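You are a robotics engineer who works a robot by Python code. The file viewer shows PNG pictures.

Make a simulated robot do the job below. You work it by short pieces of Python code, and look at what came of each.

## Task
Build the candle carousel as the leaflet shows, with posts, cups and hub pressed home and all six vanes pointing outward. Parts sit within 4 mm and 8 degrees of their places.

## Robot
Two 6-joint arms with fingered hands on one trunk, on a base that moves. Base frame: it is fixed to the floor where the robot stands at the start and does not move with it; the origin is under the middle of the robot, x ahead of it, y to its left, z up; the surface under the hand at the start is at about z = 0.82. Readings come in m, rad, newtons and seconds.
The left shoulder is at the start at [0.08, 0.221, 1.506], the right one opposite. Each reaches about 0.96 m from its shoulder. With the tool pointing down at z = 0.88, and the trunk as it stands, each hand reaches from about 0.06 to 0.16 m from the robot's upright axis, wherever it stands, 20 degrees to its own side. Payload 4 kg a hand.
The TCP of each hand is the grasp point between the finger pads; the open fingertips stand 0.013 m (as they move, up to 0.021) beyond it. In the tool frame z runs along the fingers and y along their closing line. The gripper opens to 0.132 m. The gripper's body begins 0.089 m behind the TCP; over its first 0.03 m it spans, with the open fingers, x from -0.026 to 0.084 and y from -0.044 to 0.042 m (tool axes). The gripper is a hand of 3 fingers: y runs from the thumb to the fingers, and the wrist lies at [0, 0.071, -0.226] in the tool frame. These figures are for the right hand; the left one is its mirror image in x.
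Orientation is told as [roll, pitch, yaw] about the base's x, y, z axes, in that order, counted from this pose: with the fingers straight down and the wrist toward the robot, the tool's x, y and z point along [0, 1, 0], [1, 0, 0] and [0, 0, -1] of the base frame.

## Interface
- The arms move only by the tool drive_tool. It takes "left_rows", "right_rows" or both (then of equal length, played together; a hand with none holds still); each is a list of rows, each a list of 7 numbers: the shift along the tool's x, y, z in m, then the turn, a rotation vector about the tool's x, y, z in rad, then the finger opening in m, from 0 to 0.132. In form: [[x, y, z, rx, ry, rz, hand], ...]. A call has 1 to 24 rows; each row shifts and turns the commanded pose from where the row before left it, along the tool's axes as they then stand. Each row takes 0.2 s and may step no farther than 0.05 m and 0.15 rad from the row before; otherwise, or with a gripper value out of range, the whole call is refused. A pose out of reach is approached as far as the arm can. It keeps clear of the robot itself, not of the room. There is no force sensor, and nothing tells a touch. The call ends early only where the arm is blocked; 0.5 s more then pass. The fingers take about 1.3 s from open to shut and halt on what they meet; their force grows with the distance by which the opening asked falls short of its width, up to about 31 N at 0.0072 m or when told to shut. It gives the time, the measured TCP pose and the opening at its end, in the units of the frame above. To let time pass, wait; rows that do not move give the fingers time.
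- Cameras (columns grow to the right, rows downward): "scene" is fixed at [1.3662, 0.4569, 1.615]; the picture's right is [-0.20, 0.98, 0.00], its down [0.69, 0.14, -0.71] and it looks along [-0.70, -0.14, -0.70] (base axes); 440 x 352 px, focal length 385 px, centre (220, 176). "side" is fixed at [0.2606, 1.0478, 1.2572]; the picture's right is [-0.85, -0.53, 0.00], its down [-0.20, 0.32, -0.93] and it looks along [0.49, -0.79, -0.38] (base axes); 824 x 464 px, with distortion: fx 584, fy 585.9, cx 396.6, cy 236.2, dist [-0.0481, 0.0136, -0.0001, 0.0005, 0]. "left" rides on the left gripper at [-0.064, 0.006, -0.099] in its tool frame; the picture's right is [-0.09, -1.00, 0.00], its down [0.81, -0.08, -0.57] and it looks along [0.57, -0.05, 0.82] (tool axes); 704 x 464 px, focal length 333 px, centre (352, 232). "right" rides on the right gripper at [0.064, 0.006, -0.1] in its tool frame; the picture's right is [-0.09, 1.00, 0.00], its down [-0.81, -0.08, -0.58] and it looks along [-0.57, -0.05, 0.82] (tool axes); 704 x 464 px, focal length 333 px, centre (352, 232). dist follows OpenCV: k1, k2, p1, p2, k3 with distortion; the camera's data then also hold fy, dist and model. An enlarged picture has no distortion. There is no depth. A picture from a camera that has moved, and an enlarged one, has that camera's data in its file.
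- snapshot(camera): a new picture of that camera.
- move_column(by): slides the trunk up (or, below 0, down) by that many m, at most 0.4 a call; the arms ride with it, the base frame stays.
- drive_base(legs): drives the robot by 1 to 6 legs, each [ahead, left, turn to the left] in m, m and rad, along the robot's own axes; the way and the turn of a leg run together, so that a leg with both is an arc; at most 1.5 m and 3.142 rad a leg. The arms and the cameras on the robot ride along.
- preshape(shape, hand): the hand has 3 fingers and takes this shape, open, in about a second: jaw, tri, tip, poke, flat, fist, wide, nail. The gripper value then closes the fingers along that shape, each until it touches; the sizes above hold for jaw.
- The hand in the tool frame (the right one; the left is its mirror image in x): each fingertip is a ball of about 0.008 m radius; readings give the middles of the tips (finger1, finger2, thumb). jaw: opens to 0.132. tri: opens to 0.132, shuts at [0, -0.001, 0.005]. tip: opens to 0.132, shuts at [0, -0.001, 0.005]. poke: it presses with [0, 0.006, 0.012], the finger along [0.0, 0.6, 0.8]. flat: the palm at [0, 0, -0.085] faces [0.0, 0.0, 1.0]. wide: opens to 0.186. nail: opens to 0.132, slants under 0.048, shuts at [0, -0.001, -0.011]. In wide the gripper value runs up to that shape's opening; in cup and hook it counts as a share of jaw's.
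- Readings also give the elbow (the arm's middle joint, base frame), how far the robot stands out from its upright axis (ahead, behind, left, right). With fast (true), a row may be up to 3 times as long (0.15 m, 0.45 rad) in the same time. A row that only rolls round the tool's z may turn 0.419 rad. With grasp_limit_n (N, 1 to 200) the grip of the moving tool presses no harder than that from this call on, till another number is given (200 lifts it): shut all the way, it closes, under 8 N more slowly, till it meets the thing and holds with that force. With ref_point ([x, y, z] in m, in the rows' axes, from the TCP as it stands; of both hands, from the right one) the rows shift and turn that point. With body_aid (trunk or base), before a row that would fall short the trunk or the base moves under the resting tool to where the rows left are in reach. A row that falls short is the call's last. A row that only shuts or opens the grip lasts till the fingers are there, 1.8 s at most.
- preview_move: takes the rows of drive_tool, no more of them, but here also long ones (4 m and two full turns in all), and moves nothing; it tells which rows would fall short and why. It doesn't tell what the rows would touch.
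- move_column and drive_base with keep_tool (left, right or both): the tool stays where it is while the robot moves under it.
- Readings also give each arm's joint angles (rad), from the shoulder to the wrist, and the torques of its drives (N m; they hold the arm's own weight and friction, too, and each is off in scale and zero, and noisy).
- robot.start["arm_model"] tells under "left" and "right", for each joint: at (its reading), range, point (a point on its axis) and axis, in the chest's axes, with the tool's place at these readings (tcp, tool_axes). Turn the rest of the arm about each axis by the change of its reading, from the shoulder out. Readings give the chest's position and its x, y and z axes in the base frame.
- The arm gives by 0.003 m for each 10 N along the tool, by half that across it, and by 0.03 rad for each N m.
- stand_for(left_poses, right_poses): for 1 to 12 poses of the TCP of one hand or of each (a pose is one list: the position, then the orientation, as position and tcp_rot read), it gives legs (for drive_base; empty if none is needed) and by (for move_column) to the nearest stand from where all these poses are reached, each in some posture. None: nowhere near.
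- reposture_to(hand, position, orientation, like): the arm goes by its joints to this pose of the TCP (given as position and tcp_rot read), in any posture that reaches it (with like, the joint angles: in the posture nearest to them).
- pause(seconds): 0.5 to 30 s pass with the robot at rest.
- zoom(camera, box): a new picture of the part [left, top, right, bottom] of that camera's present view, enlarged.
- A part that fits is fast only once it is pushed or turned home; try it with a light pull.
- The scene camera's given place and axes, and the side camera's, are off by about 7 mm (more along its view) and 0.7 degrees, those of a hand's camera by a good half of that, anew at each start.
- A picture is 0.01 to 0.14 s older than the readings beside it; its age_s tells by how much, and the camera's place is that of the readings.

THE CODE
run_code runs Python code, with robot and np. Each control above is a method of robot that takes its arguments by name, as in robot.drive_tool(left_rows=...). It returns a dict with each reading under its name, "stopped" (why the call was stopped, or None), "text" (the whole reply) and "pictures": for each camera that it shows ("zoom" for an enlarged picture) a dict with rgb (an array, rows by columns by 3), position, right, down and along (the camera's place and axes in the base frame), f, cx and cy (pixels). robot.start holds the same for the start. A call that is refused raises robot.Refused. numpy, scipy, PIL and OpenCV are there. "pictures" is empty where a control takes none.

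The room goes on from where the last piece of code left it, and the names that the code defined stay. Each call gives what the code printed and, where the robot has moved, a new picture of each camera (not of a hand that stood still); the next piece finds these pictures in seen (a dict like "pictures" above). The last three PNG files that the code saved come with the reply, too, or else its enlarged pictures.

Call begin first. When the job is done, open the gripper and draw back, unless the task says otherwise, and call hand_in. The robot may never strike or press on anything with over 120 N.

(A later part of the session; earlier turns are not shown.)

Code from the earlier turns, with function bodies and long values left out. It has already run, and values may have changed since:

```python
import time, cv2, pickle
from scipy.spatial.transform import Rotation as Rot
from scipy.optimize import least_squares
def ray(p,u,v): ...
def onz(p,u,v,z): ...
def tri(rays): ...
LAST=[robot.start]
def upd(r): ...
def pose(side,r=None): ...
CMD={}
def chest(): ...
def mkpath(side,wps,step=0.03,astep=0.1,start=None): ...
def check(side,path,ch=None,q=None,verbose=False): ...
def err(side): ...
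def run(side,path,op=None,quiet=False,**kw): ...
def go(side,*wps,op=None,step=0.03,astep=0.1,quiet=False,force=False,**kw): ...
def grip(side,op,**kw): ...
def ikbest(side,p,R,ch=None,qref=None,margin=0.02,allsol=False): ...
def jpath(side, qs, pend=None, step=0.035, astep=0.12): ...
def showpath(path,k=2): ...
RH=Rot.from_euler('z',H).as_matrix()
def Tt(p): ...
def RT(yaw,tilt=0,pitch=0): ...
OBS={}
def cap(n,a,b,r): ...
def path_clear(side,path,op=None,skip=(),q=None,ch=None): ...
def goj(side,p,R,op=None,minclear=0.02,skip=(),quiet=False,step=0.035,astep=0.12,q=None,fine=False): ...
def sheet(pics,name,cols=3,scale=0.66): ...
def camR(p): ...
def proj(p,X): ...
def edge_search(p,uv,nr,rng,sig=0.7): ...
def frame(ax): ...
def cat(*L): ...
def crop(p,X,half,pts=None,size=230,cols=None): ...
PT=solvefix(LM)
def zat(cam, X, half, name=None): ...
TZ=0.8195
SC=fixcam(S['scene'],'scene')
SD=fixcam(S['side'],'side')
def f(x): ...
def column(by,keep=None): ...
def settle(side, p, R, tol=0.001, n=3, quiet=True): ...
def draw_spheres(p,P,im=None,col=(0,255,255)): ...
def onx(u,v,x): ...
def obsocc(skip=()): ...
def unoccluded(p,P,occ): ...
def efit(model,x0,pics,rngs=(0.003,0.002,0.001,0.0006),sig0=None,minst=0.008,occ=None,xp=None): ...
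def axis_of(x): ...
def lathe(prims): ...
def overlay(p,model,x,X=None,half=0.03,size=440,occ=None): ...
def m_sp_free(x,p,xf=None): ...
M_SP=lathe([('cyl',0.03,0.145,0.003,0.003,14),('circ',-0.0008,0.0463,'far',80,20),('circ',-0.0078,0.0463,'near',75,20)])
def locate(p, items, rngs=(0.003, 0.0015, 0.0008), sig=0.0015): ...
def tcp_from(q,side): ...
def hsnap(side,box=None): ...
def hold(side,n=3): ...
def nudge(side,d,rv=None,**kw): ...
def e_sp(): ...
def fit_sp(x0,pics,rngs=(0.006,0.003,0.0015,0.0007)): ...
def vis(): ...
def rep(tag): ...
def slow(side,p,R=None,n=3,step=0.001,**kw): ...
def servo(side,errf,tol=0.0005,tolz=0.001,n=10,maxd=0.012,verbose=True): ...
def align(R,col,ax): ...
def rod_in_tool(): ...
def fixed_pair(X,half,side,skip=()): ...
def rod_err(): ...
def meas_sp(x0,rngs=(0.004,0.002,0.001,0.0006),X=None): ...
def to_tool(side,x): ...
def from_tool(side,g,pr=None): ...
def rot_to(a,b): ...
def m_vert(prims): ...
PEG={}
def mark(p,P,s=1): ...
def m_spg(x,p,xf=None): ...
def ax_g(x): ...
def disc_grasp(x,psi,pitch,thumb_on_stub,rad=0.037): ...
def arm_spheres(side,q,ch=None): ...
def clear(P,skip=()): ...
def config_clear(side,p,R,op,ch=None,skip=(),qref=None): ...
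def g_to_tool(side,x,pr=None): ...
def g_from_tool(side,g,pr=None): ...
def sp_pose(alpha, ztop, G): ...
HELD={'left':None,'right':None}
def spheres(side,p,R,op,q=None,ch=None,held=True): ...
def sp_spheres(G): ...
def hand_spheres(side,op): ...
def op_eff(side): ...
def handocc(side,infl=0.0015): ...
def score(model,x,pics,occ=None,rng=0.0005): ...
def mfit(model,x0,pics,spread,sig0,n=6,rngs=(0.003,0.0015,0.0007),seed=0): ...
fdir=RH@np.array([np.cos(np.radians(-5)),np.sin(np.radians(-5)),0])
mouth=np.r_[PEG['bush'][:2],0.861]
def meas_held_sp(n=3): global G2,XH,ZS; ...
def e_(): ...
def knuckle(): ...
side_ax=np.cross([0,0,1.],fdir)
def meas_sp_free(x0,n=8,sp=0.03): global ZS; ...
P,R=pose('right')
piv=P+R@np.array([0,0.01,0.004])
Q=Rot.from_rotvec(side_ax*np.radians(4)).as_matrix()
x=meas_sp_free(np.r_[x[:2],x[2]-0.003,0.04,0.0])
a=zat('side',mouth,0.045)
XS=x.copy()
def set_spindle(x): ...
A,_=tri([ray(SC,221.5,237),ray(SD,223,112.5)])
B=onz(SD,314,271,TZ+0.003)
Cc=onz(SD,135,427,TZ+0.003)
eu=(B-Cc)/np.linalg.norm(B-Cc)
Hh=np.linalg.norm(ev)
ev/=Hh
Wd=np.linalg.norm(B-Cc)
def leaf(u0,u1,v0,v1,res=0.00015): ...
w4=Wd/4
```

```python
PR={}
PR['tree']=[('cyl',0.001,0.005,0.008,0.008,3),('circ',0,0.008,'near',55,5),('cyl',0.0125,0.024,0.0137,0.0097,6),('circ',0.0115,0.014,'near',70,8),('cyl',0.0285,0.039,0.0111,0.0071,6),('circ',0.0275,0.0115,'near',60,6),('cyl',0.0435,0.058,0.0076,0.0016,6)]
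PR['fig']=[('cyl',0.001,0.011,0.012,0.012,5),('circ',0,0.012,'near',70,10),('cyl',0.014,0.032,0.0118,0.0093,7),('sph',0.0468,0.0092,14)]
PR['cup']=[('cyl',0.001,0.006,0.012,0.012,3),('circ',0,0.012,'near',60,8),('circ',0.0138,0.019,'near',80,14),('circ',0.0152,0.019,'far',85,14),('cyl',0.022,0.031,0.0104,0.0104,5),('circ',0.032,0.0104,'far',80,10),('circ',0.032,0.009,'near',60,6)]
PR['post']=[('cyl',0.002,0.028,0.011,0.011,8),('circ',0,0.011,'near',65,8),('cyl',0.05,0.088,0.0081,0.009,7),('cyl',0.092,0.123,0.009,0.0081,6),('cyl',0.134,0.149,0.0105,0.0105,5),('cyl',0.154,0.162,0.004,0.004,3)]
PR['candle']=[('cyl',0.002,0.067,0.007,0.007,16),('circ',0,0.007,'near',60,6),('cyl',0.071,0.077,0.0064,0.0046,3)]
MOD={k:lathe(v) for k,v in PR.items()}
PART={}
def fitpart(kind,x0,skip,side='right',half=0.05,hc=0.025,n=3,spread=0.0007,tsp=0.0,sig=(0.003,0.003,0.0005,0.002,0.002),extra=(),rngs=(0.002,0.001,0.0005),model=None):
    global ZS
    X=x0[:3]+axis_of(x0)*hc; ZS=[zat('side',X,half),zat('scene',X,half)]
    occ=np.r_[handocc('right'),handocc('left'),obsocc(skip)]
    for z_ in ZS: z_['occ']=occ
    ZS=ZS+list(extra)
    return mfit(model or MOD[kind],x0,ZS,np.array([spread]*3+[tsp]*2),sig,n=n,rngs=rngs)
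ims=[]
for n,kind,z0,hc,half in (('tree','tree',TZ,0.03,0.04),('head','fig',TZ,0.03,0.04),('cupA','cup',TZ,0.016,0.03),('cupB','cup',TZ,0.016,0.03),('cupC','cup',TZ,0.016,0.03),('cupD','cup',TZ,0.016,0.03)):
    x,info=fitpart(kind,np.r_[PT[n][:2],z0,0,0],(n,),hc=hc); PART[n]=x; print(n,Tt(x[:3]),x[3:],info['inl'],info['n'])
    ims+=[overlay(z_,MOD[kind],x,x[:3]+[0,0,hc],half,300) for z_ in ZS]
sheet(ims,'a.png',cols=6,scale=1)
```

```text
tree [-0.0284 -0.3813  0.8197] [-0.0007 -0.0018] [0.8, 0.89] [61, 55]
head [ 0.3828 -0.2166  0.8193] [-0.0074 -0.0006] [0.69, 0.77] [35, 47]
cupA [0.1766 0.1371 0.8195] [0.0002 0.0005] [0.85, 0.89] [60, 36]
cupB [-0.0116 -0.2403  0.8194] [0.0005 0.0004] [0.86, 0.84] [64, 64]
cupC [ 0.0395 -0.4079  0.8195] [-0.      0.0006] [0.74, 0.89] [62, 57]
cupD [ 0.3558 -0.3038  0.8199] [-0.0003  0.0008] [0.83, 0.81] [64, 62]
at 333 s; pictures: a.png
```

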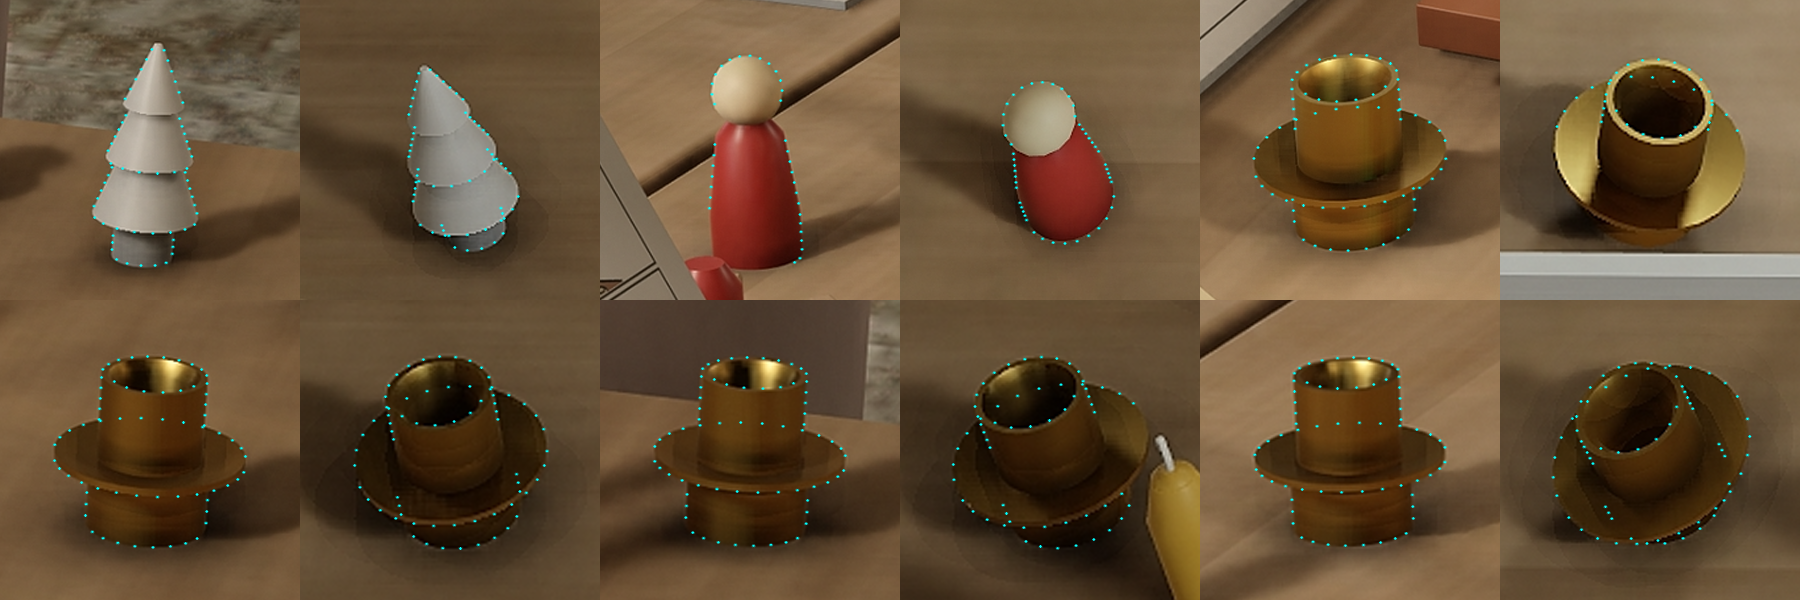

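```python
PROF={'tree':([0,0.0114,0.0115,0.0274,0.0275,0.0424,0.0425,0.06],[.008,.008,.014,.0085,.0115,.0058,.008,.0008]),
'fig':([0,0.012,0.034,0.039,0.042,0.0468,0.052,0.056],[.012,.012,.009,.0055,.0078,.0092,.0076,.001]),
'cup':([0,0.0134,0.0135,0.0153,0.0154,0.032],[.012,.012,.019,.019,.0104,.0104]),
'post':([0,.03,.036,.042,.048,.09,.125,.132,.15,.1501,.164],[.011,.011,.008,.0103,.008,.009,.008,.0105,.0105,.004,.004]),
'candle':([0,.069,.078,.08],[.007,.007,.0043,.001])}
def selfvis(prof):
    hs,rs=np.array(prof[0]),np.array(prof[1])
    def vis(x,p,P):
        d=p['position']-P; d/=np.linalg.norm(d,axis=1,keepdims=True); a=axis_of(x)
        Q=P[:,None,:]+d[:,None,:]*np.arange(0.0015,0.07,0.0008)[None,:,None]-x[:3]
        h=Q@a; r=np.linalg.norm(Q-h[...,None]*a,axis=2)
        return ~((h>hs[0])&(h<hs[-1]-0.0003)&(r<np.interp(h,hs,rs)-0.0005)).any(1)
    return vis
for k in PR: MOD[k].vis=selfvis(PROF[k])
def visall(model,x,p,P,occ=None):
    ok=unoccluded(p,P,p.get('occ',occ))
    return ok&model.vis(x,p,P) if hasattr(model,'vis') else ok
def efit(model,x0,pics,rngs=(0.003,0.002,0.001,0.0006),sig0=None,minst=0.006,occ=None,xp=None):
    x=np.array(x0,float); x00=x.copy() if xp is None else np.array(xp); sig0=np.full(len(x),0.02) if sig0 is None else np.array(sig0,float)
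    for rg in rngs:
        D=[]
        for p in pics:
            P,T=model(x,p)
            dep=(P-p['position'])@p['along']
            if dep.min()<0.02: continue
            uv=proj(p,P); t=proj(p,P+1e-4*T)-uv; t/=np.linalg.norm(t,axis=1,keepdims=True)+1e-12; nr=np.c_[-t[:,1],t[:,0]]
            sc_=p['f']/dep.mean()
            off,st=edge_search(p,uv,nr,max(1.5,rg*sc_),sig=0.7 if sc_<6000 else 1.5); ok=(st>minst*min(1,5000/sc_))&visall(model,x,p,P,occ)
            if ok.sum()>=3: D.append((p,uv+off[:,None]*nr,nr,np.sqrt(np.minimum(st/(0.04*min(1,5000/sc_)),1))*ok,max(0.4,0.00012*sc_),P,x.copy()))
        def f(y,parts=False):
            out=[((proj(p,model(y,p,xf)[0])-e)*nr).sum(1)*w/s for p,e,nr,w,s,_,xf in D]
            return out if parts else np.r_[np.concatenate(out),pw(y)]
        def pw(y):   # keep the prior quadratic under the cauchy loss
            u=(y-x00)/sig0; return np.sign(u)*np.sqrt(np.expm1(np.minimum(u*u,40))) 
        s=least_squares(f,x,loss='cauchy',x_scale=1e-3,max_nfev=30); x=s.x
    try: sd_=np.sqrt(np.diag(np.linalg.inv(s.jac.T@s.jac)))
    except Exception: sd_=x*np.nan
    parts=[np.abs(o[d[3]>0]) for o,d in zip(f(x,True),D)]
    return x,dict(n=[len(o) for o in parts],inl=[round(float((o<1.5).mean()),2) for o in parts],sd=(sd_*1000).round(2))
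def score(model,x,pics,occ=None,rng=0.0005):
    s=0
    for p in pics:
        P,T=model(x,p); uv=proj(p,P); t=proj(p,P+1e-4*T)-uv; t/=np.linalg.norm(t,axis=1,keepdims=True)+1e-12
        sc_=p['f']/((P-p['position'])@p['along']).mean()
        off,st=edge_search(p,uv,np.c_[-t[:,1],t[:,0]],max(1.5,rng*sc_),sig=0.7 if sc_<6000 else 1.5); ok=visall(model,x,p,P,occ)
        s+=(np.minimum(st/(0.03*min(1,5000/sc_)),1)*np.exp(-0.5*(off/max(0.7,0.0003*sc_))**2)*ok).sum()
    return float(s)
def overlay(p,model,x,X=None,half=0.03,size=440,occ=None):
    P=model(x,p)[0]; return crop(p,x[:3] if X is None else X,half,P[visall(model,x,p,P,occ)],size)
def locate(p,items,rngs=(0.002,0.001,0.0006),sig=0.0012,n=3):
    def model(d,p_,xf=None):
        P,T=cat(*[m(x,p_) for m,x in items]); o=p_['position']; Ri=Rot.from_rotvec(-d[3:]).as_matrix()
        return (P-o-d[:3])@Ri.T+o,T@Ri.T
    V=np.concatenate([m.vis(x,p,m(x,p)[0]) if hasattr(m,'vis') else np.ones(len(m(x,p)[0]),bool) for m,x in items])
    model.vis=lambda d,p_,P:V
    d,info=mfit(model,np.zeros(6),[p],np.array([0.0006]*3+[0]*3),[sig]*3+[0.0012]*3,n=n,rngs=rngs)
    q=dict(p); R=Rot.from_rotvec(d[3:]).as_matrix()@camR(p); q.update(position=p['position']+d[:3],right=R[:,0],down=R[:,1],along=R[:,2])
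    return q,d,info
# spindle with its pegs: x = [centre, tilt, spin]
def peg_at(x,k):
    a=axis_of(x); e=RH@np.array([np.cos(x[5]+k*np.pi),np.sin(x[5]+k*np.pi),0]); e=rot_to(np.array([0,0,1.]),a)@e
    return x[:3]+0.03*e
M_DP=lathe([('cyl',0.001,0.0062,0.003,0.003,5),('circ',0,0.003,'near',60,5)])
def m_spp(which):
    def m(x,p,xf=None): return cat(M_SP(x[:5],p),*[M_DP(np.r_[peg_at(x,k),x[3:5]],p) for k in which])
    return m
def meas_spp(x0,which=(0,1),n=4,sp=0.01,asp=0.03,skip=()):
    global ZS
    occ=np.r_[handocc('right'),handocc('left'),obsocc(('bush','peg','spindle')+tuple(skip))]
    ZS=[zat('side',x0[:3]+[0,0,0.05],0.1),zat('scene',x0[:3]+[0,0,0.05],0.1),zat('side',x0[:3]+[0,0,0.005],0.04),zat('scene',x0[:3],0.05)]
    for z_ in ZS: z_['occ']=occ
    x,info=mfit(m_spp(which),x0,ZS,np.array([.0005,.0005,.0005,sp,sp,asp]),[0.004,0.004,0.004,0.1,0.1,0.3],n=n,rngs=(0.003,0.0015,0.0006))
    print('   spindle',Tt(x[:3]),(RH.T@axis_of(x)).round(3),'spin',np.degrees(x[5]).round(1),info['inl'],info['score']); return x
XS=meas_spp(np.r_[XS[:5],np.radians(-42)])
sheet([overlay(z_,m_spp((0,1)),XS,XS[:3],0.05,500) for z_ in ZS[2:]],'a.png',cols=2,scale=1)
c,h=chest()
for cz in (1.45,1.55):
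    ch=(np.r_[c[:2],cz],h)
    print(config_clear('right',np.r_[PT['tree'][:2],0.863],RT(-132),0.028,ch,('tree',),np.array([0,0.3,0,1.3,0.5,-1.3,2.3])))
    for ang in (-42,0):
        xx=np.r_[XS[:5],np.radians(ang)]; R=rot_to(np.array([0,0,1.]),axis_of(XS))@RT(-90+ang,-4)
        print(ang,config_clear('right',peg_at(xx,0)-R[:,2]*0.0435,R,0.028,ch,(),np.array([0,0.3,0,1.3,0.5,-1.3,2.3])))
```

```text
spindle [ 0.0079 -0.0045  0.8807] [0.058 0.001 0.998] spin -43.5 [0.91, 0.74, 0.72, 0.58] 286.6
(array([ 0.5 ,  0.57,  0.  ,  0.92,  0.69, -1.36,  1.7 ]), [('table', 0.03), ('cupC', 0.045), ('w4', 0.086)])
-42 (array([-0.12,  0.63,  0.  ,  0.99,  0.52, -1.2 ,  2.38]), [('spindle', -0.005), ('spindle_d7', 0.029), ('spindle_d6', 0.03)])
0 None
None
-42 (array([-0.12,  0.78,  0.  ,  0.41,  0.68, -0.84,  2.09]), [('spindle', -0.005), ('spindle_d7', 0.029), ('spindle_d6', 0.03)])
0 None
at 333 s; pictures: a.png
```

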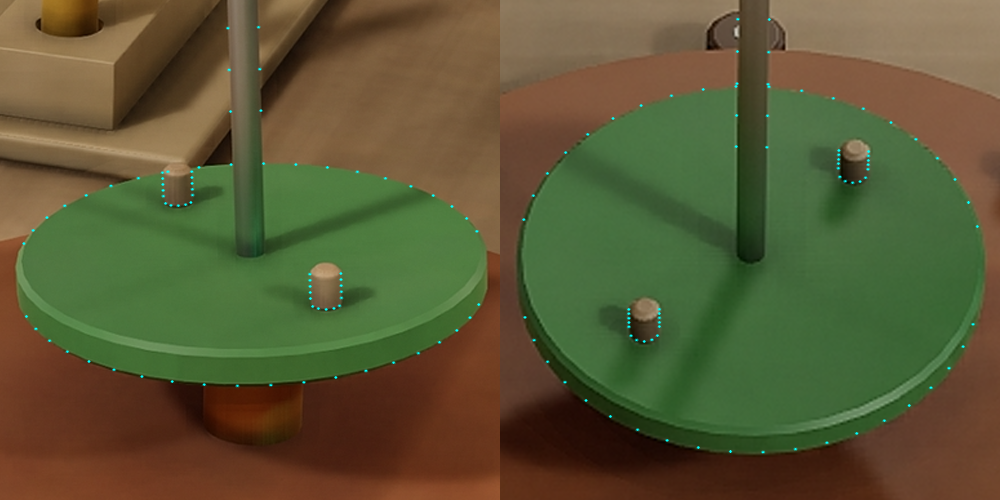

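```python
def grasp_pose(x,h,R,y0,zb=0.0045):
    return x[:3]+axis_of(x)*h-R@np.array([0,y0,zb])
def approach(side,pg,R,op,skip,up=0.06,minclear=0.012,q=None,via=None):
    if via is not None: goj(side,*via,op=op,quiet=True)
    goj(side,pg+[0,0,up],R,op=op,minclear=minclear,quiet=True,q=q)
    b,w=path_clear(side,mkpath(side,[(pg,R)],0.01),op,skip); print('descent clearance',b,round(w,4))
    if b[0]<0.002 or w>0.002: raise RuntimeError('descent blocked')
def descend(side,pg,R,items,stop=0.012,tol=0.0006,tolz=0.0008,zc=0.0):
    go(side,(pg+[0,0,stop+0.012],R),step=0.006,quiet=True); slow(side,pg+[0,0,stop],R,step=0.002)
    def e_(dz=0):
        q,dd,info=locate(hsnap(side,[232,110,472,290]),items); e_.q=q; P,Rr=tcp_from(q,side)
        print('    vis-read',(dd[:3]*1000).round(1),info['inl'],info['n'])
        return (P+Rr[:,2]*0.0045)-(pg+R[:,2]*0.0045+[0,0,dz])
    e=e_(stop); print('  above',(RH.T@e*1000).round(2))
    slow(side,CMD[side][0]-e*[0.8,0.8,0.5]-[0,0,stop],step=0.0012)
    ok=servo(side,e_,tol=tol,tolz=tolz,n=7); return ok,e_.q
xT=np.r_[PART['tree'][:3],0,0]; Rg=RT(-133); pg=grasp_pose(xT,0.039,Rg,0.0025)
qv=ikbest('right',pg+[0,0,0.14],Rg,None,np.array([0.4,0.3,0,1.3,0.6,-1.4,1.8])); print(qv)
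path=jpath('right',[qv],pend=(pg+[0,0,0.14],Rg)); b,w=path_clear('right',path,0.03); print(b,w)
if b[0]>0.02: run('right',path,op=0.03,grasp_limit_n=200)
else: showpath(path)
```

```text
[ 0.4983  0.5688  0.      1.3265  0.6717 -1.6625  1.975 ]
(0.0235, 'spindle', 5) 3.022575819670525e-08
right at [ 0.6644 -0.0562  1.0042] err mm/deg [-2.05  0.53  0.95] [0.36 0.04 0.07] open 0.0288
at 338 s; pictures: scene, right, side
```

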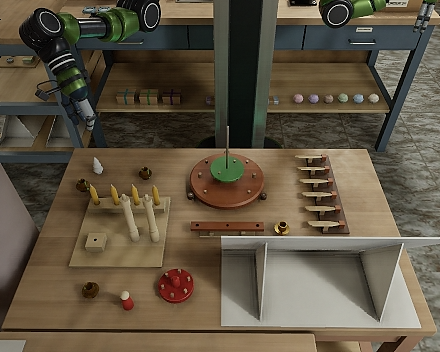

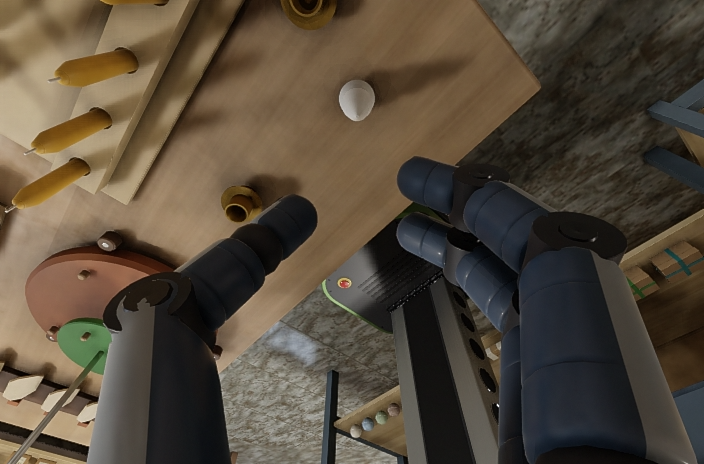

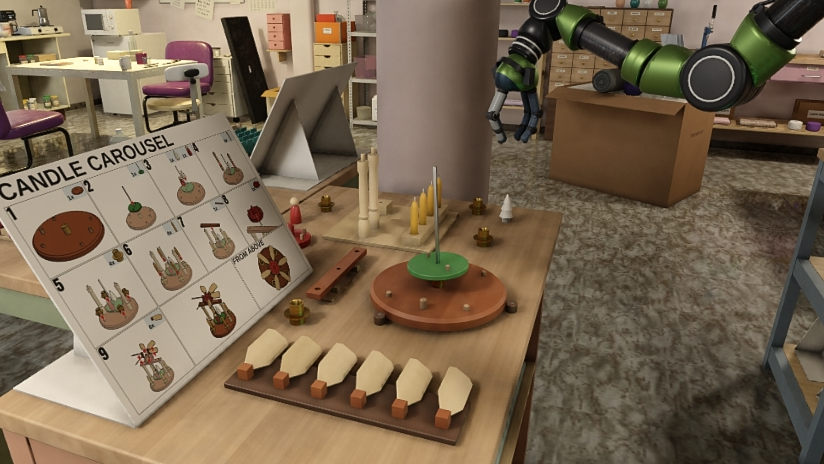

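```python
approach('right',pg,Rg,0.03,('tree',))
ok,q=descend('right',pg,Rg,[(MOD['tree'],xT)]); print(ok)
sheet([overlay(q,MOD['tree'],xT,pg,0.035,600),zat('side',pg,0.04)],'a.png',cols=2,scale=1)
```

```text
descent clearance (0.0305, 'table', 5) 0.0
    vis-read [ 0.3 -0.6  0.2] [0.83] [30]
  above [-0.23  2.31 -1.09]
    vis-read [-0.7 -0.6  0.8] [0.74] [31]
  servo 0 [ 0.74  0.72 -0.82]
    vis-read [-0.3 -1.3 -0.9] [0.88] [32]
  servo 1 [ 0.66 -1.34  0.59]
    vis-read [-0.6 -0.7 -0.4] [0.78] [32]
  servo 2 [-0.3 -0.3  0.5]
True
at 347 s; pictures: scene, right, side, a.png
```

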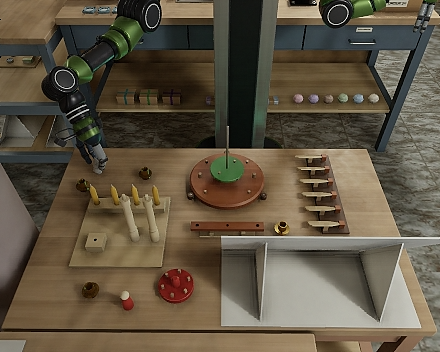

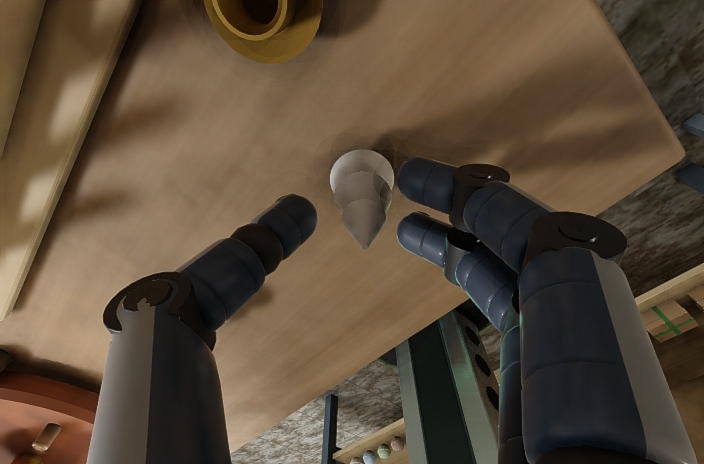

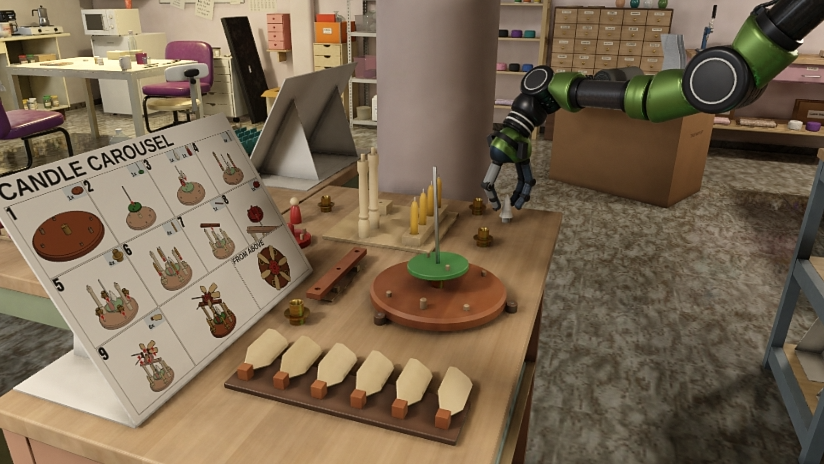

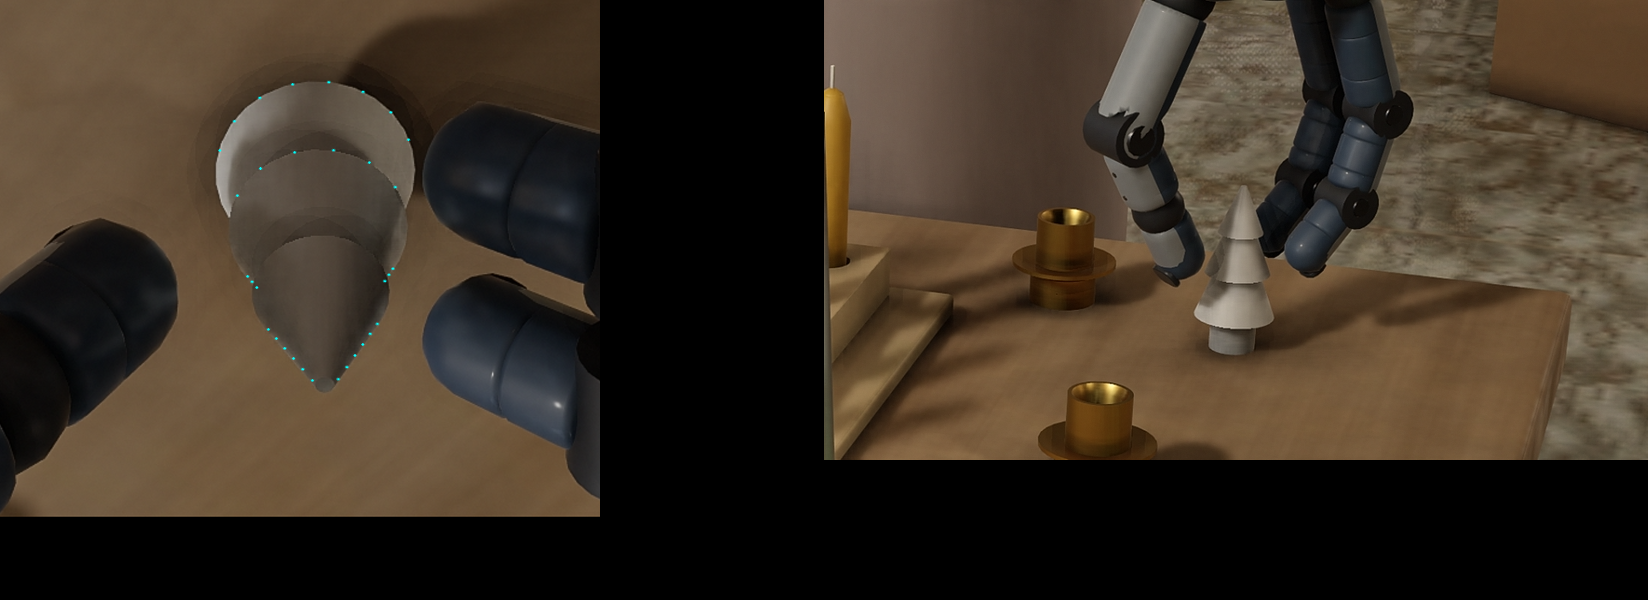

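```python
HG={}
def meas_held(side,kind,skip=(),hc=0.025,half=0.045,n=3,tsp=0.02,own=True,sig=(0.004,0.004,0.004,0.1,0.1),rngs=(0.002,0.001,0.0005),quiet=False):
    x0=from_tool(side,HG[side])
    x,info=fitpart(kind,x0,skip,hc=hc,half=half,n=n,tsp=tsp,sig=sig,rngs=rngs)
    HG[side]=to_tool(side,x)
    if not quiet: print('   ',kind,Tt(x[:3]),(RH.T@axis_of(x)).round(3),'in hand',(HG[side][0]*1000).round(1),HG[side][1].round(3),info['inl'],info['n'])
    return x
def show_held(side,kind,x,hc=0.025,half=0.04,name='a.png',extra=()):
    hp=hsnap(side,[232,110,472,290])
    sheet([overlay(z_,MOD[kind],x,x[:3]+axis_of(x)*hc,half,560) for z_ in ZS[:2]+[hp]]+list(extra),name,cols=3,scale=1)
def close(side,F,n=3):
    r=grip(side,0.0,grasp_limit_n=F,quiet=True); hold(side,n); print('closed',LAST[0][side+'_opening'],LAST[0][side+'_fingertips'])
HG['right']=to_tool('right',xT)
close('right',4); x=meas_held('right','tree',('tree',),hc=0.03)
slow('right',CMD['right'][0]+[0,0,0.004]); x=meas_held('right','tree',('tree',),hc=0.03)
upd(robot.pause(seconds=4)); x=meas_held('right','tree',('tree',),hc=0.03); print(LAST[0]['right_fingertips'])
show_held('right','tree',x,0.03)
```

```text
closed 0.0071 [[0.0123, 0.0112, 0.0054], [-0.0115, 0.0104, 0.0053], [-0.0001, -0.0134, 0.0037]]
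    tree [-0.0276 -0.3801  0.8198] [-0.017 -0.016  1.   ] in hand [-0.1  1.9 44.3] [-0.005  0.018 -1.   ] [0.89, 0.86] [44, 29]
    tree [-0.0267 -0.3804  0.821 ] [-0.05  -0.037  0.998] in hand [-0.2  1.2 45.9] [-0.013  0.056 -0.998] [0.8, 0.91] [46, 33]
    tree [-0.0269 -0.38    0.821 ] [-0.044 -0.043  0.998] in hand [-0.6  1.  45.9] [-0.007  0.057 -0.998] [0.83, 0.82] [46, 33]
[[0.0119, 0.0099, 0.005], [-0.0115, 0.0104, 0.0053], [0.0007, -0.0118, 0.004]]
at 354 s; pictures: scene, right, side, a.png
```

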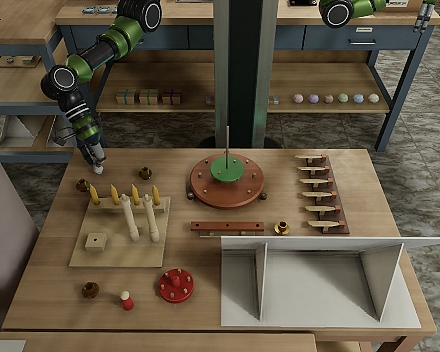

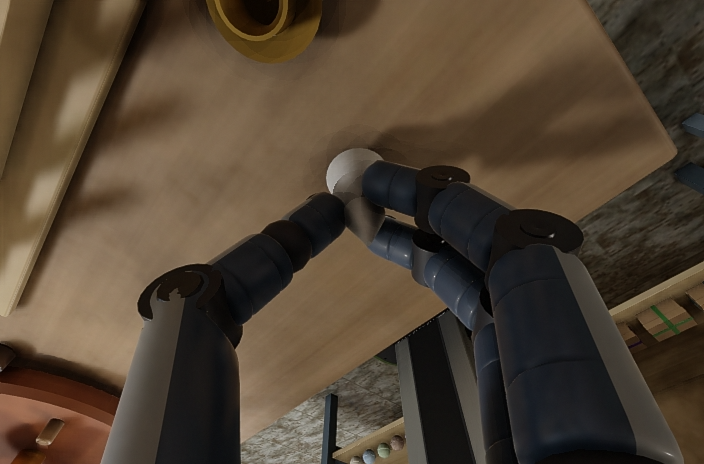

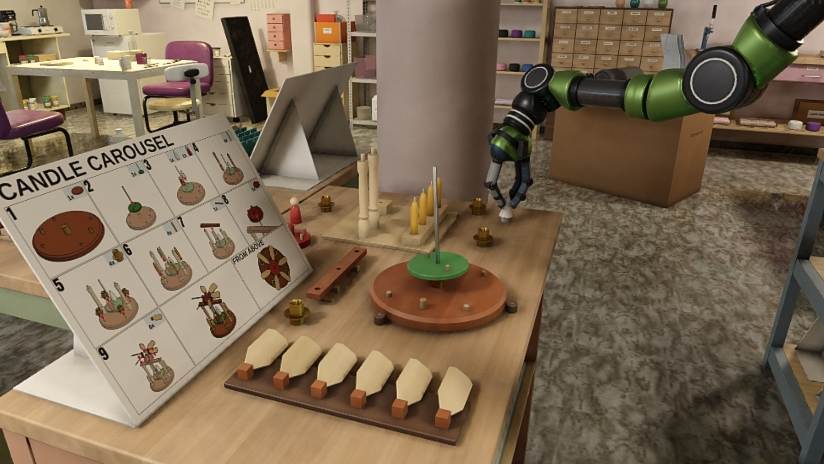

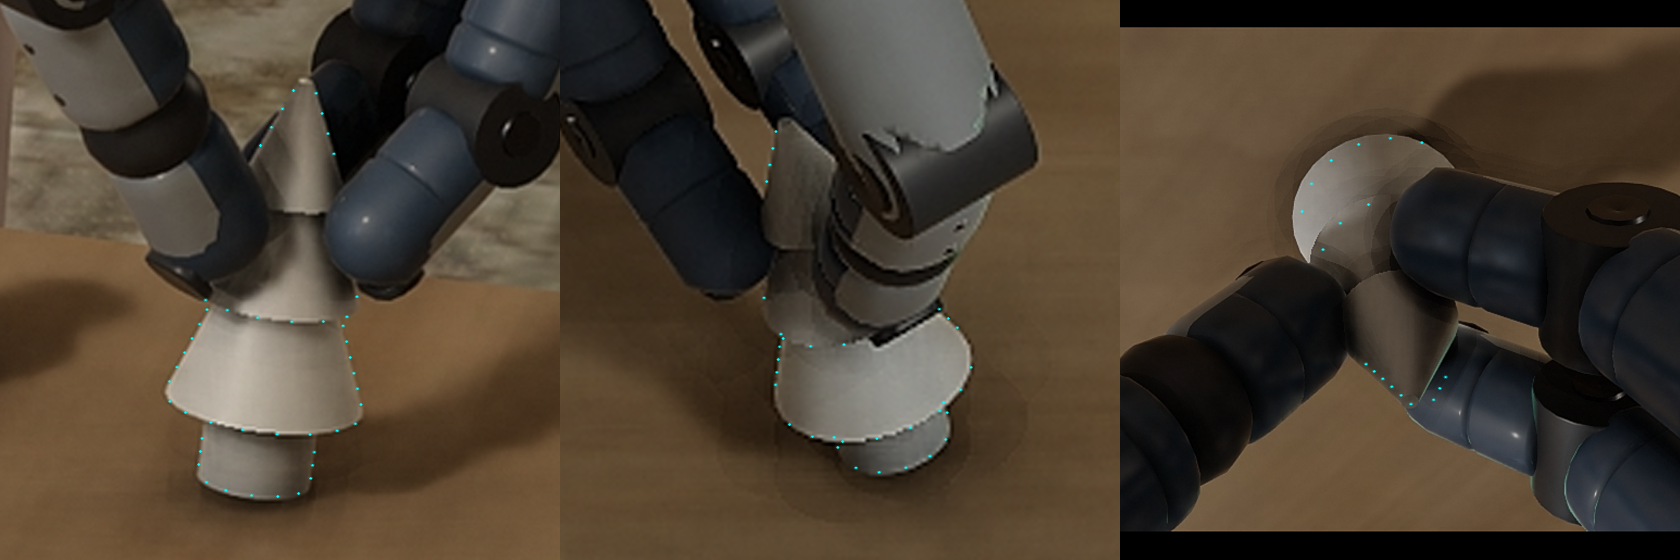

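```python
def part_spheres(kind,g):
    hs,rs=PROF[kind]; H_=np.arange(0.004,hs[-1],0.005)
    return np.array([[*(g[0]+g[1]*h),min(np.interp(h,hs,rs),h+0.002)] for h in H_])
def hand_for(side,base,axis,Rn):
    g=HG[side]; R=rot_to(Rn@g[1],axis)@Rn; return base-R@g[0],R
def correct(side,x,base,axis,n=4,step=0.002):
    Q=rot_to(axis_of(x),axis); P,R=pose(side); newP=base+Q@(P-x[:3])
    slow(side,CMD[side][0]+newP-P,Q@CMD[side][1],n=n,step=step)
slow('right',CMD['right'][0]+[0,0,0.01],step=0.002); x=meas_held('right','tree',('tree',),hc=0.03)
del OBS['tree']; HELD['right']=part_spheres('tree',HG['right'])
aS=axis_of(XS); pb=peg_at(XS,0); out=(pb-XS[:3])/0.03
aT=aS*np.cos(0.06)+out*np.sin(0.06); ptop=pb+aS*0.008
P1,R1=hand_for('right',ptop+aT*0.02,aT,RT(-133))
path=mkpath('right',[(np.r_[CMD['right'][0][:2],P1[2]],None),(P1+out*0.06,R1),(P1,R1)],step=0.012,astep=0.05)
print(path_clear('right',path,0.008,('spindle',)),path_clear('right',path,0.008),check('right',path)[:2])
```

```text
tree [-0.0269 -0.3799  0.8306] [-0.046 -0.042  0.998] in hand [ 1.   0.  45.5] [-0.007  0.057 -0.998] [0.85, 0.82] [46, 34]
((0.0217, 'table', 0), np.float64(8.9982764664856e-09)) ((0.0114, 'spindle', 39), np.float64(8.9982764664856e-09)) (np.float64(8.9982764664856e-09), np.float64(0.07838538846413401))
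at 355 s; pictures: scene, right, side, 496_zoom.png, 497_zoom.png
```

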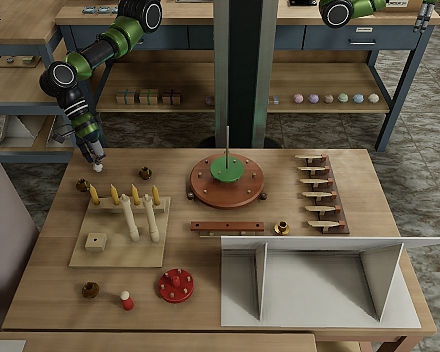

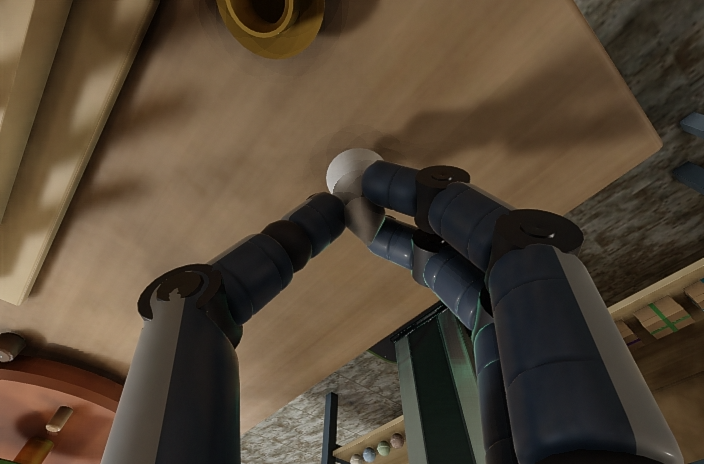

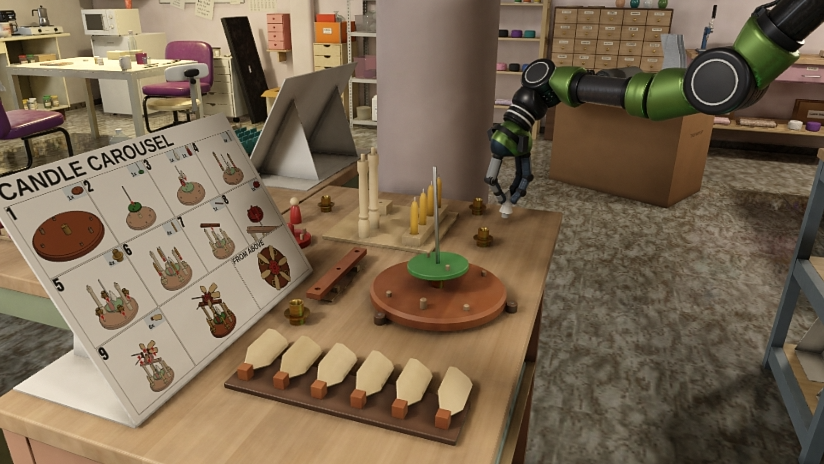

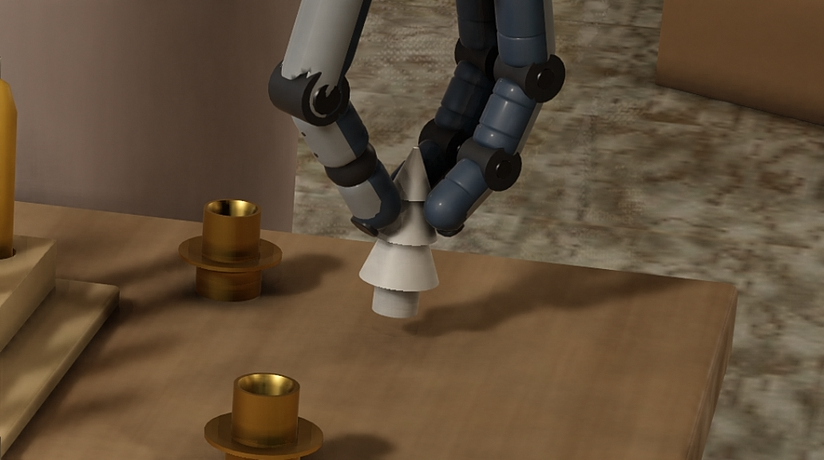

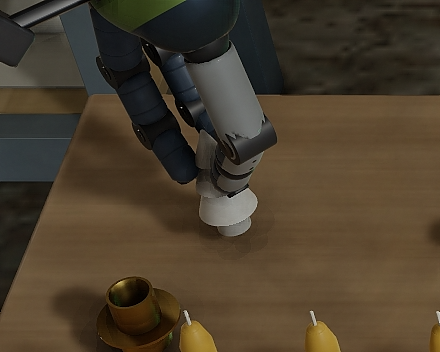

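```python
run('right',path)
XS=meas_spp(XS,n=2); aS=axis_of(XS); pb=peg_at(XS,0); ptop=pb+aS*0.008
x=meas_held('right','tree',(),hc=0.025)
correct('right',x,ptop+aT*0.008,aT)
def hover(side,kind,base,axis,skip=(),tol=0.0005,tolz=0.001,n=8,**kw):
    def e_():
        x=meas_held(side,kind,skip,quiet=True,n=2,**kw); e_.x=x; e=x[:3]-base
        return e-np.r_[axis[:2]/axis[2]*e[2],0]
    ok=servo(side,e_,tol=tol,tolz=tolz,n=n); x=e_.x
    print('   ',kind,Tt(x[:3]),(RH.T@axis_of(x)).round(3),'in hand',(HG[side][0]*1000).round(1),HG[side][1].round(3)); return ok,x
ok,x=hover('right','tree',ptop+aT*0.003,aT); print(ok)
show_held('right','tree',x,0.015)
```

```text
right at [0.6628 0.3084 0.9535] err mm/deg [-0.37  5.13  0.99] [ 0.06 -0.2   0.27] open 0.0072
   spindle [ 0.0079 -0.0044  0.8808] [ 0.059 -0.002  0.998] spin -43.4 [0.82, 0.49, 0.91, 0.52] 233.9
    tree [ 0.032  -0.0209  0.9084] [ 0.1   -0.045  0.994] in hand [ 0.3  0.7 45.6] [-0.002  0.06  -0.998] [0.79, 0.72] [43, 29]
  servo 0 [-0.   -0.93  4.03]
  servo 1 [ 0.51  0.24 -0.8 ]
  servo 2 [ 0.64 -0.58  0.4 ]
  servo 3 [ 0.22  0.19 -0.19]
    tree [ 0.0306 -0.025   0.8903] [ 0.083 -0.057  0.995] in hand [ 0.4 -1.  45.9] [-0.011  0.08  -0.997]
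True
at 370 s; pictures: scene, right, side, a.png
```

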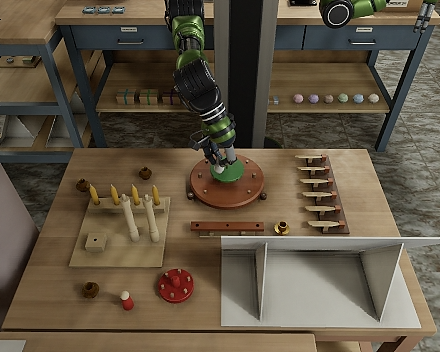

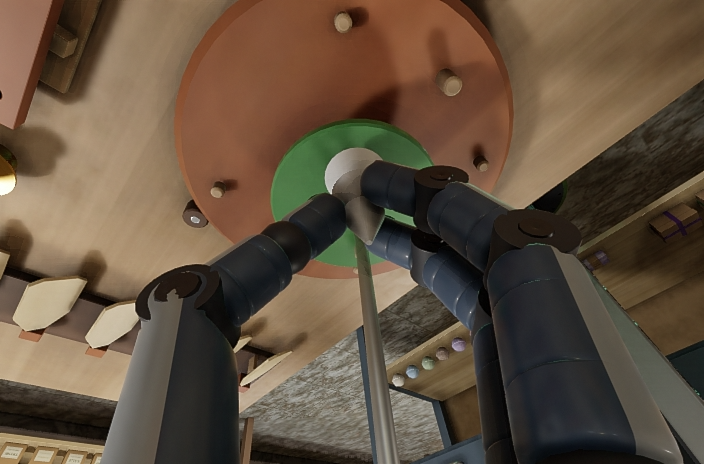

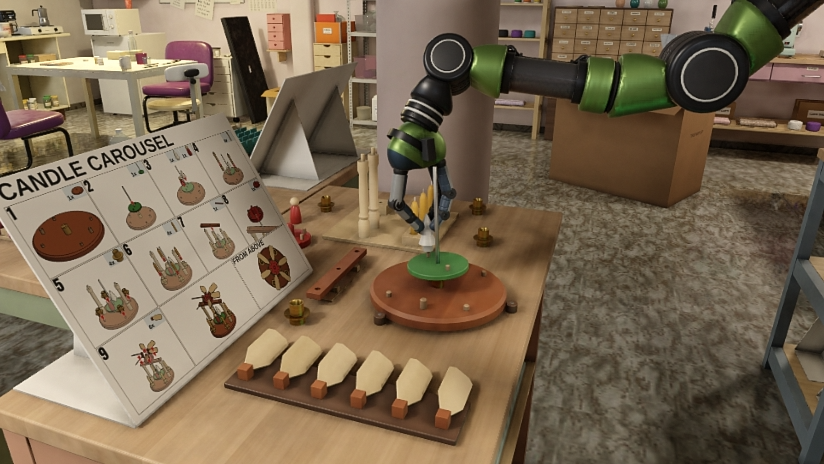

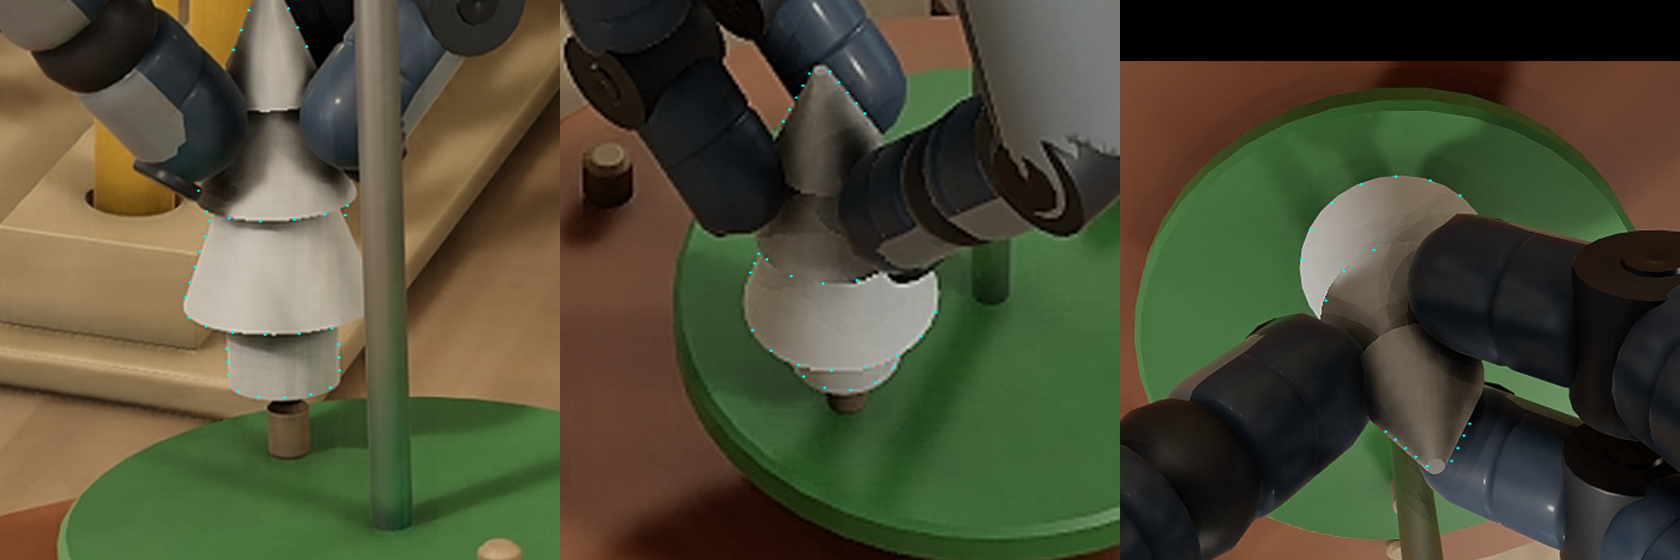

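```python
for d in (0.006,0.004):
    slow('right',CMD['right'][0]-aS*d,step=0.0008); x=meas_held('right','tree',()); print('rel to peg base',(RH.T@(x[:3]-pb)*1000).round(2),err('right')[0].round(1))
XS=meas_spp(XS,which=(1,),n=2); print('rel',(RH.T@(x[:3]-peg_at(XS,0))*1000).round(2))
x=meas_held('right','tree',()); show_held('right','tree',x,0.015)
```

```text
tree [ 0.029  -0.0256  0.8845] [ 0.116 -0.039  0.992] in hand [-0.1 -0.1 47.1] [ 0.002  0.044 -0.999] [0.74, 0.53] [38, 30]
rel to peg base [-0.64 -0.51  5.01] [-0.6  2.6  1.2]
    tree [ 0.0286 -0.0256  0.88  ] [ 0.11  -0.029  0.994] in hand [ 0.2 -0.2 46.2] [-0.01   0.042 -0.999] [0.77, 0.93] [31, 27]
rel to peg base [-0.96 -0.59  0.44] [-1.2  2.5 -0.2]
   spindle [ 0.0076 -0.0055  0.8806] [ 0.048 -0.023  0.999] spin -43.6 [0.85, 0.7, 0.88, 0.56] 169.6
rel [-0.64  0.49  0.87]
    tree [ 0.0287 -0.0257  0.8799] [ 0.109 -0.027  0.994] in hand [ 0.3 -0.2 46.2] [-0.012  0.04  -0.999] [0.74, 0.96] [31, 26]
at 374 s; pictures: scene, right, side, a.png
```

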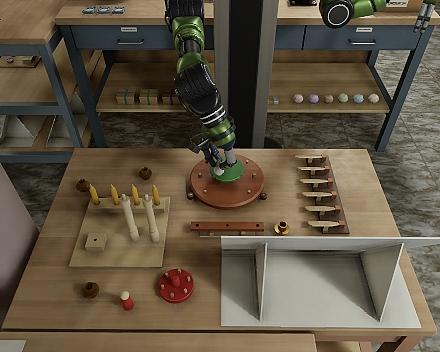

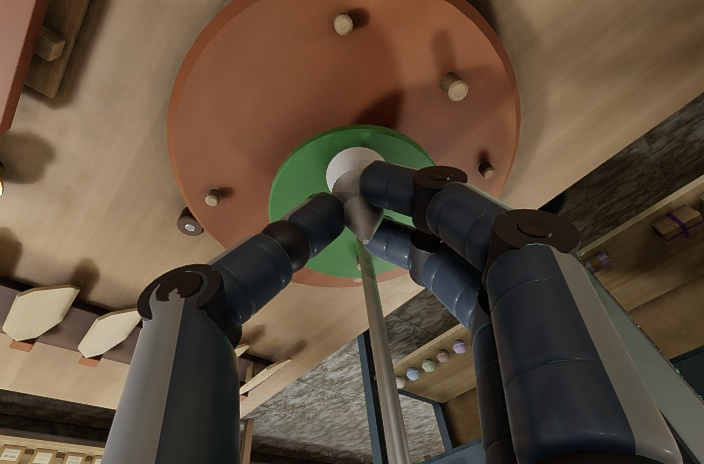

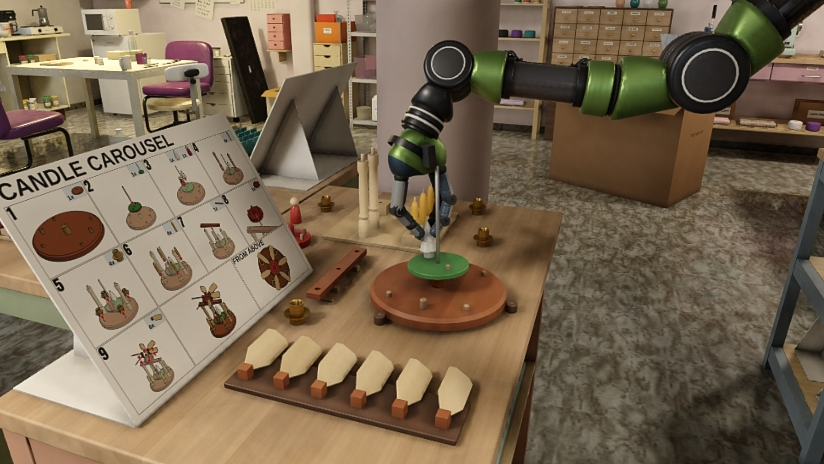

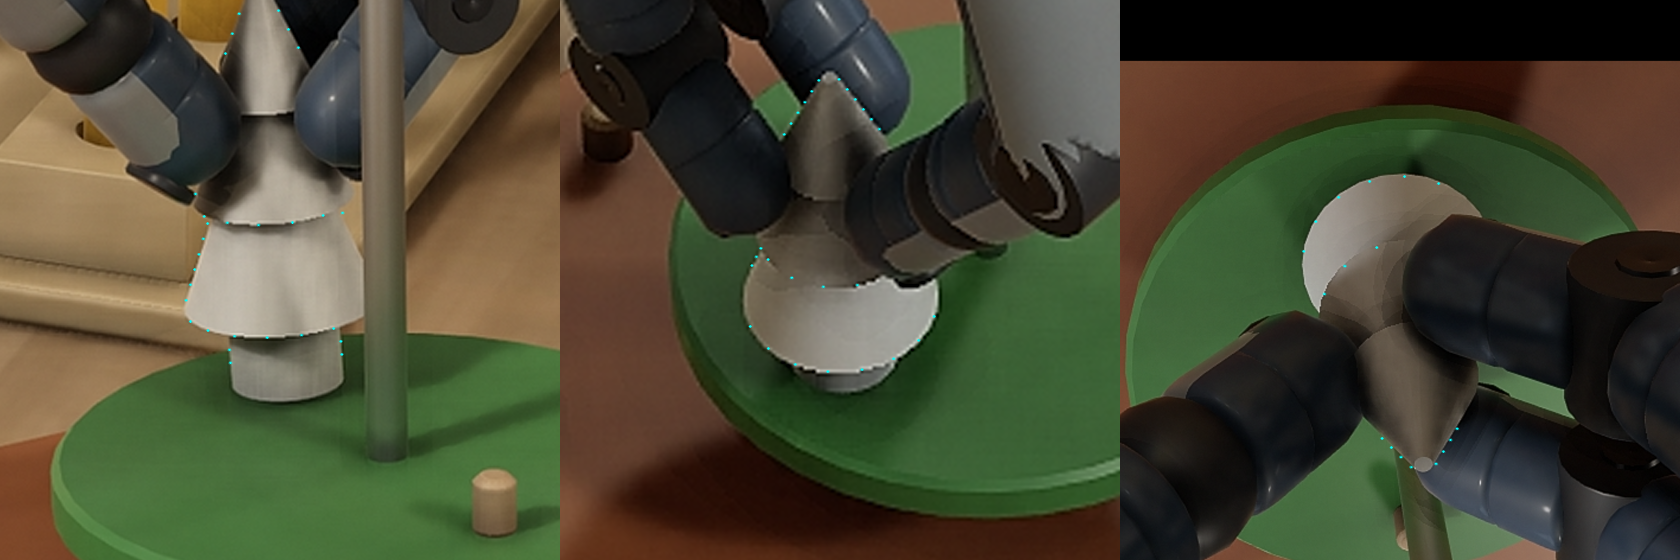

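```python
cen=np.r_[PEG['bush'][:2],0]; P0,R0c=CMD['right']; t0=x[:3].copy(); rel=P0-t0; path=[]
for s_ in np.linspace(0,1,19)[1:]:
    Q=Rot.from_euler('z',np.radians(43.5*s_)).as_matrix(); Qh=Rot.from_euler('z',np.radians(22*s_)).as_matrix()
    path.append((cen+Q@(t0-cen)+Qh@rel+[0,0,0.0007*min(1,3*s_)],Qh@R0c))
w,j,q=check('right',path); print(w,j,q)
if w<0.001:
    run('right',path); x=meas_held('right','tree',(),n=5,rngs=(0.003,0.0015,0.0005))
    XS=meas_spp(np.r_[XS[:3],0.055,0.01,np.radians(0)],which=(1,),n=6,sp=0.02,asp=0.06); print('rel',(RH.T@(x[:3]-peg_at(XS,0))*1000).round(2))
    sheet([overlay(z_,m_spp((1,)),XS,XS[:3]+[0,0,0.015],0.05,600) for z_ in ZS[2:]],'a.png',cols=2,scale=1)
```

```text
2.89243719248435e-09 0.059476389588827505 [-0.1599  0.8004  0.      0.7027  0.579  -1.3067  2.0381]
right at [0.6649 0.3284 0.9273] err mm/deg [-0.89  3.27  0.66] [ 0.36  0.11 -0.01] open 0.0072
    tree [ 0.0375 -0.0042  0.8802] [0.13  0.021 0.991] in hand [-0.2  0.8 47.8] [ 0.005  0.031 -1.   ] [0.7, 0.88] [40, 24]
   spindle [ 0.0077 -0.0042  0.8805] [0.048 0.025 0.999] spin -0.9 [0.86, 0.74, 0.87, 0.61] 170.2
rel [-0.1   0.54  1.06]
at 378 s; pictures: scene, right, side, a.png
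```

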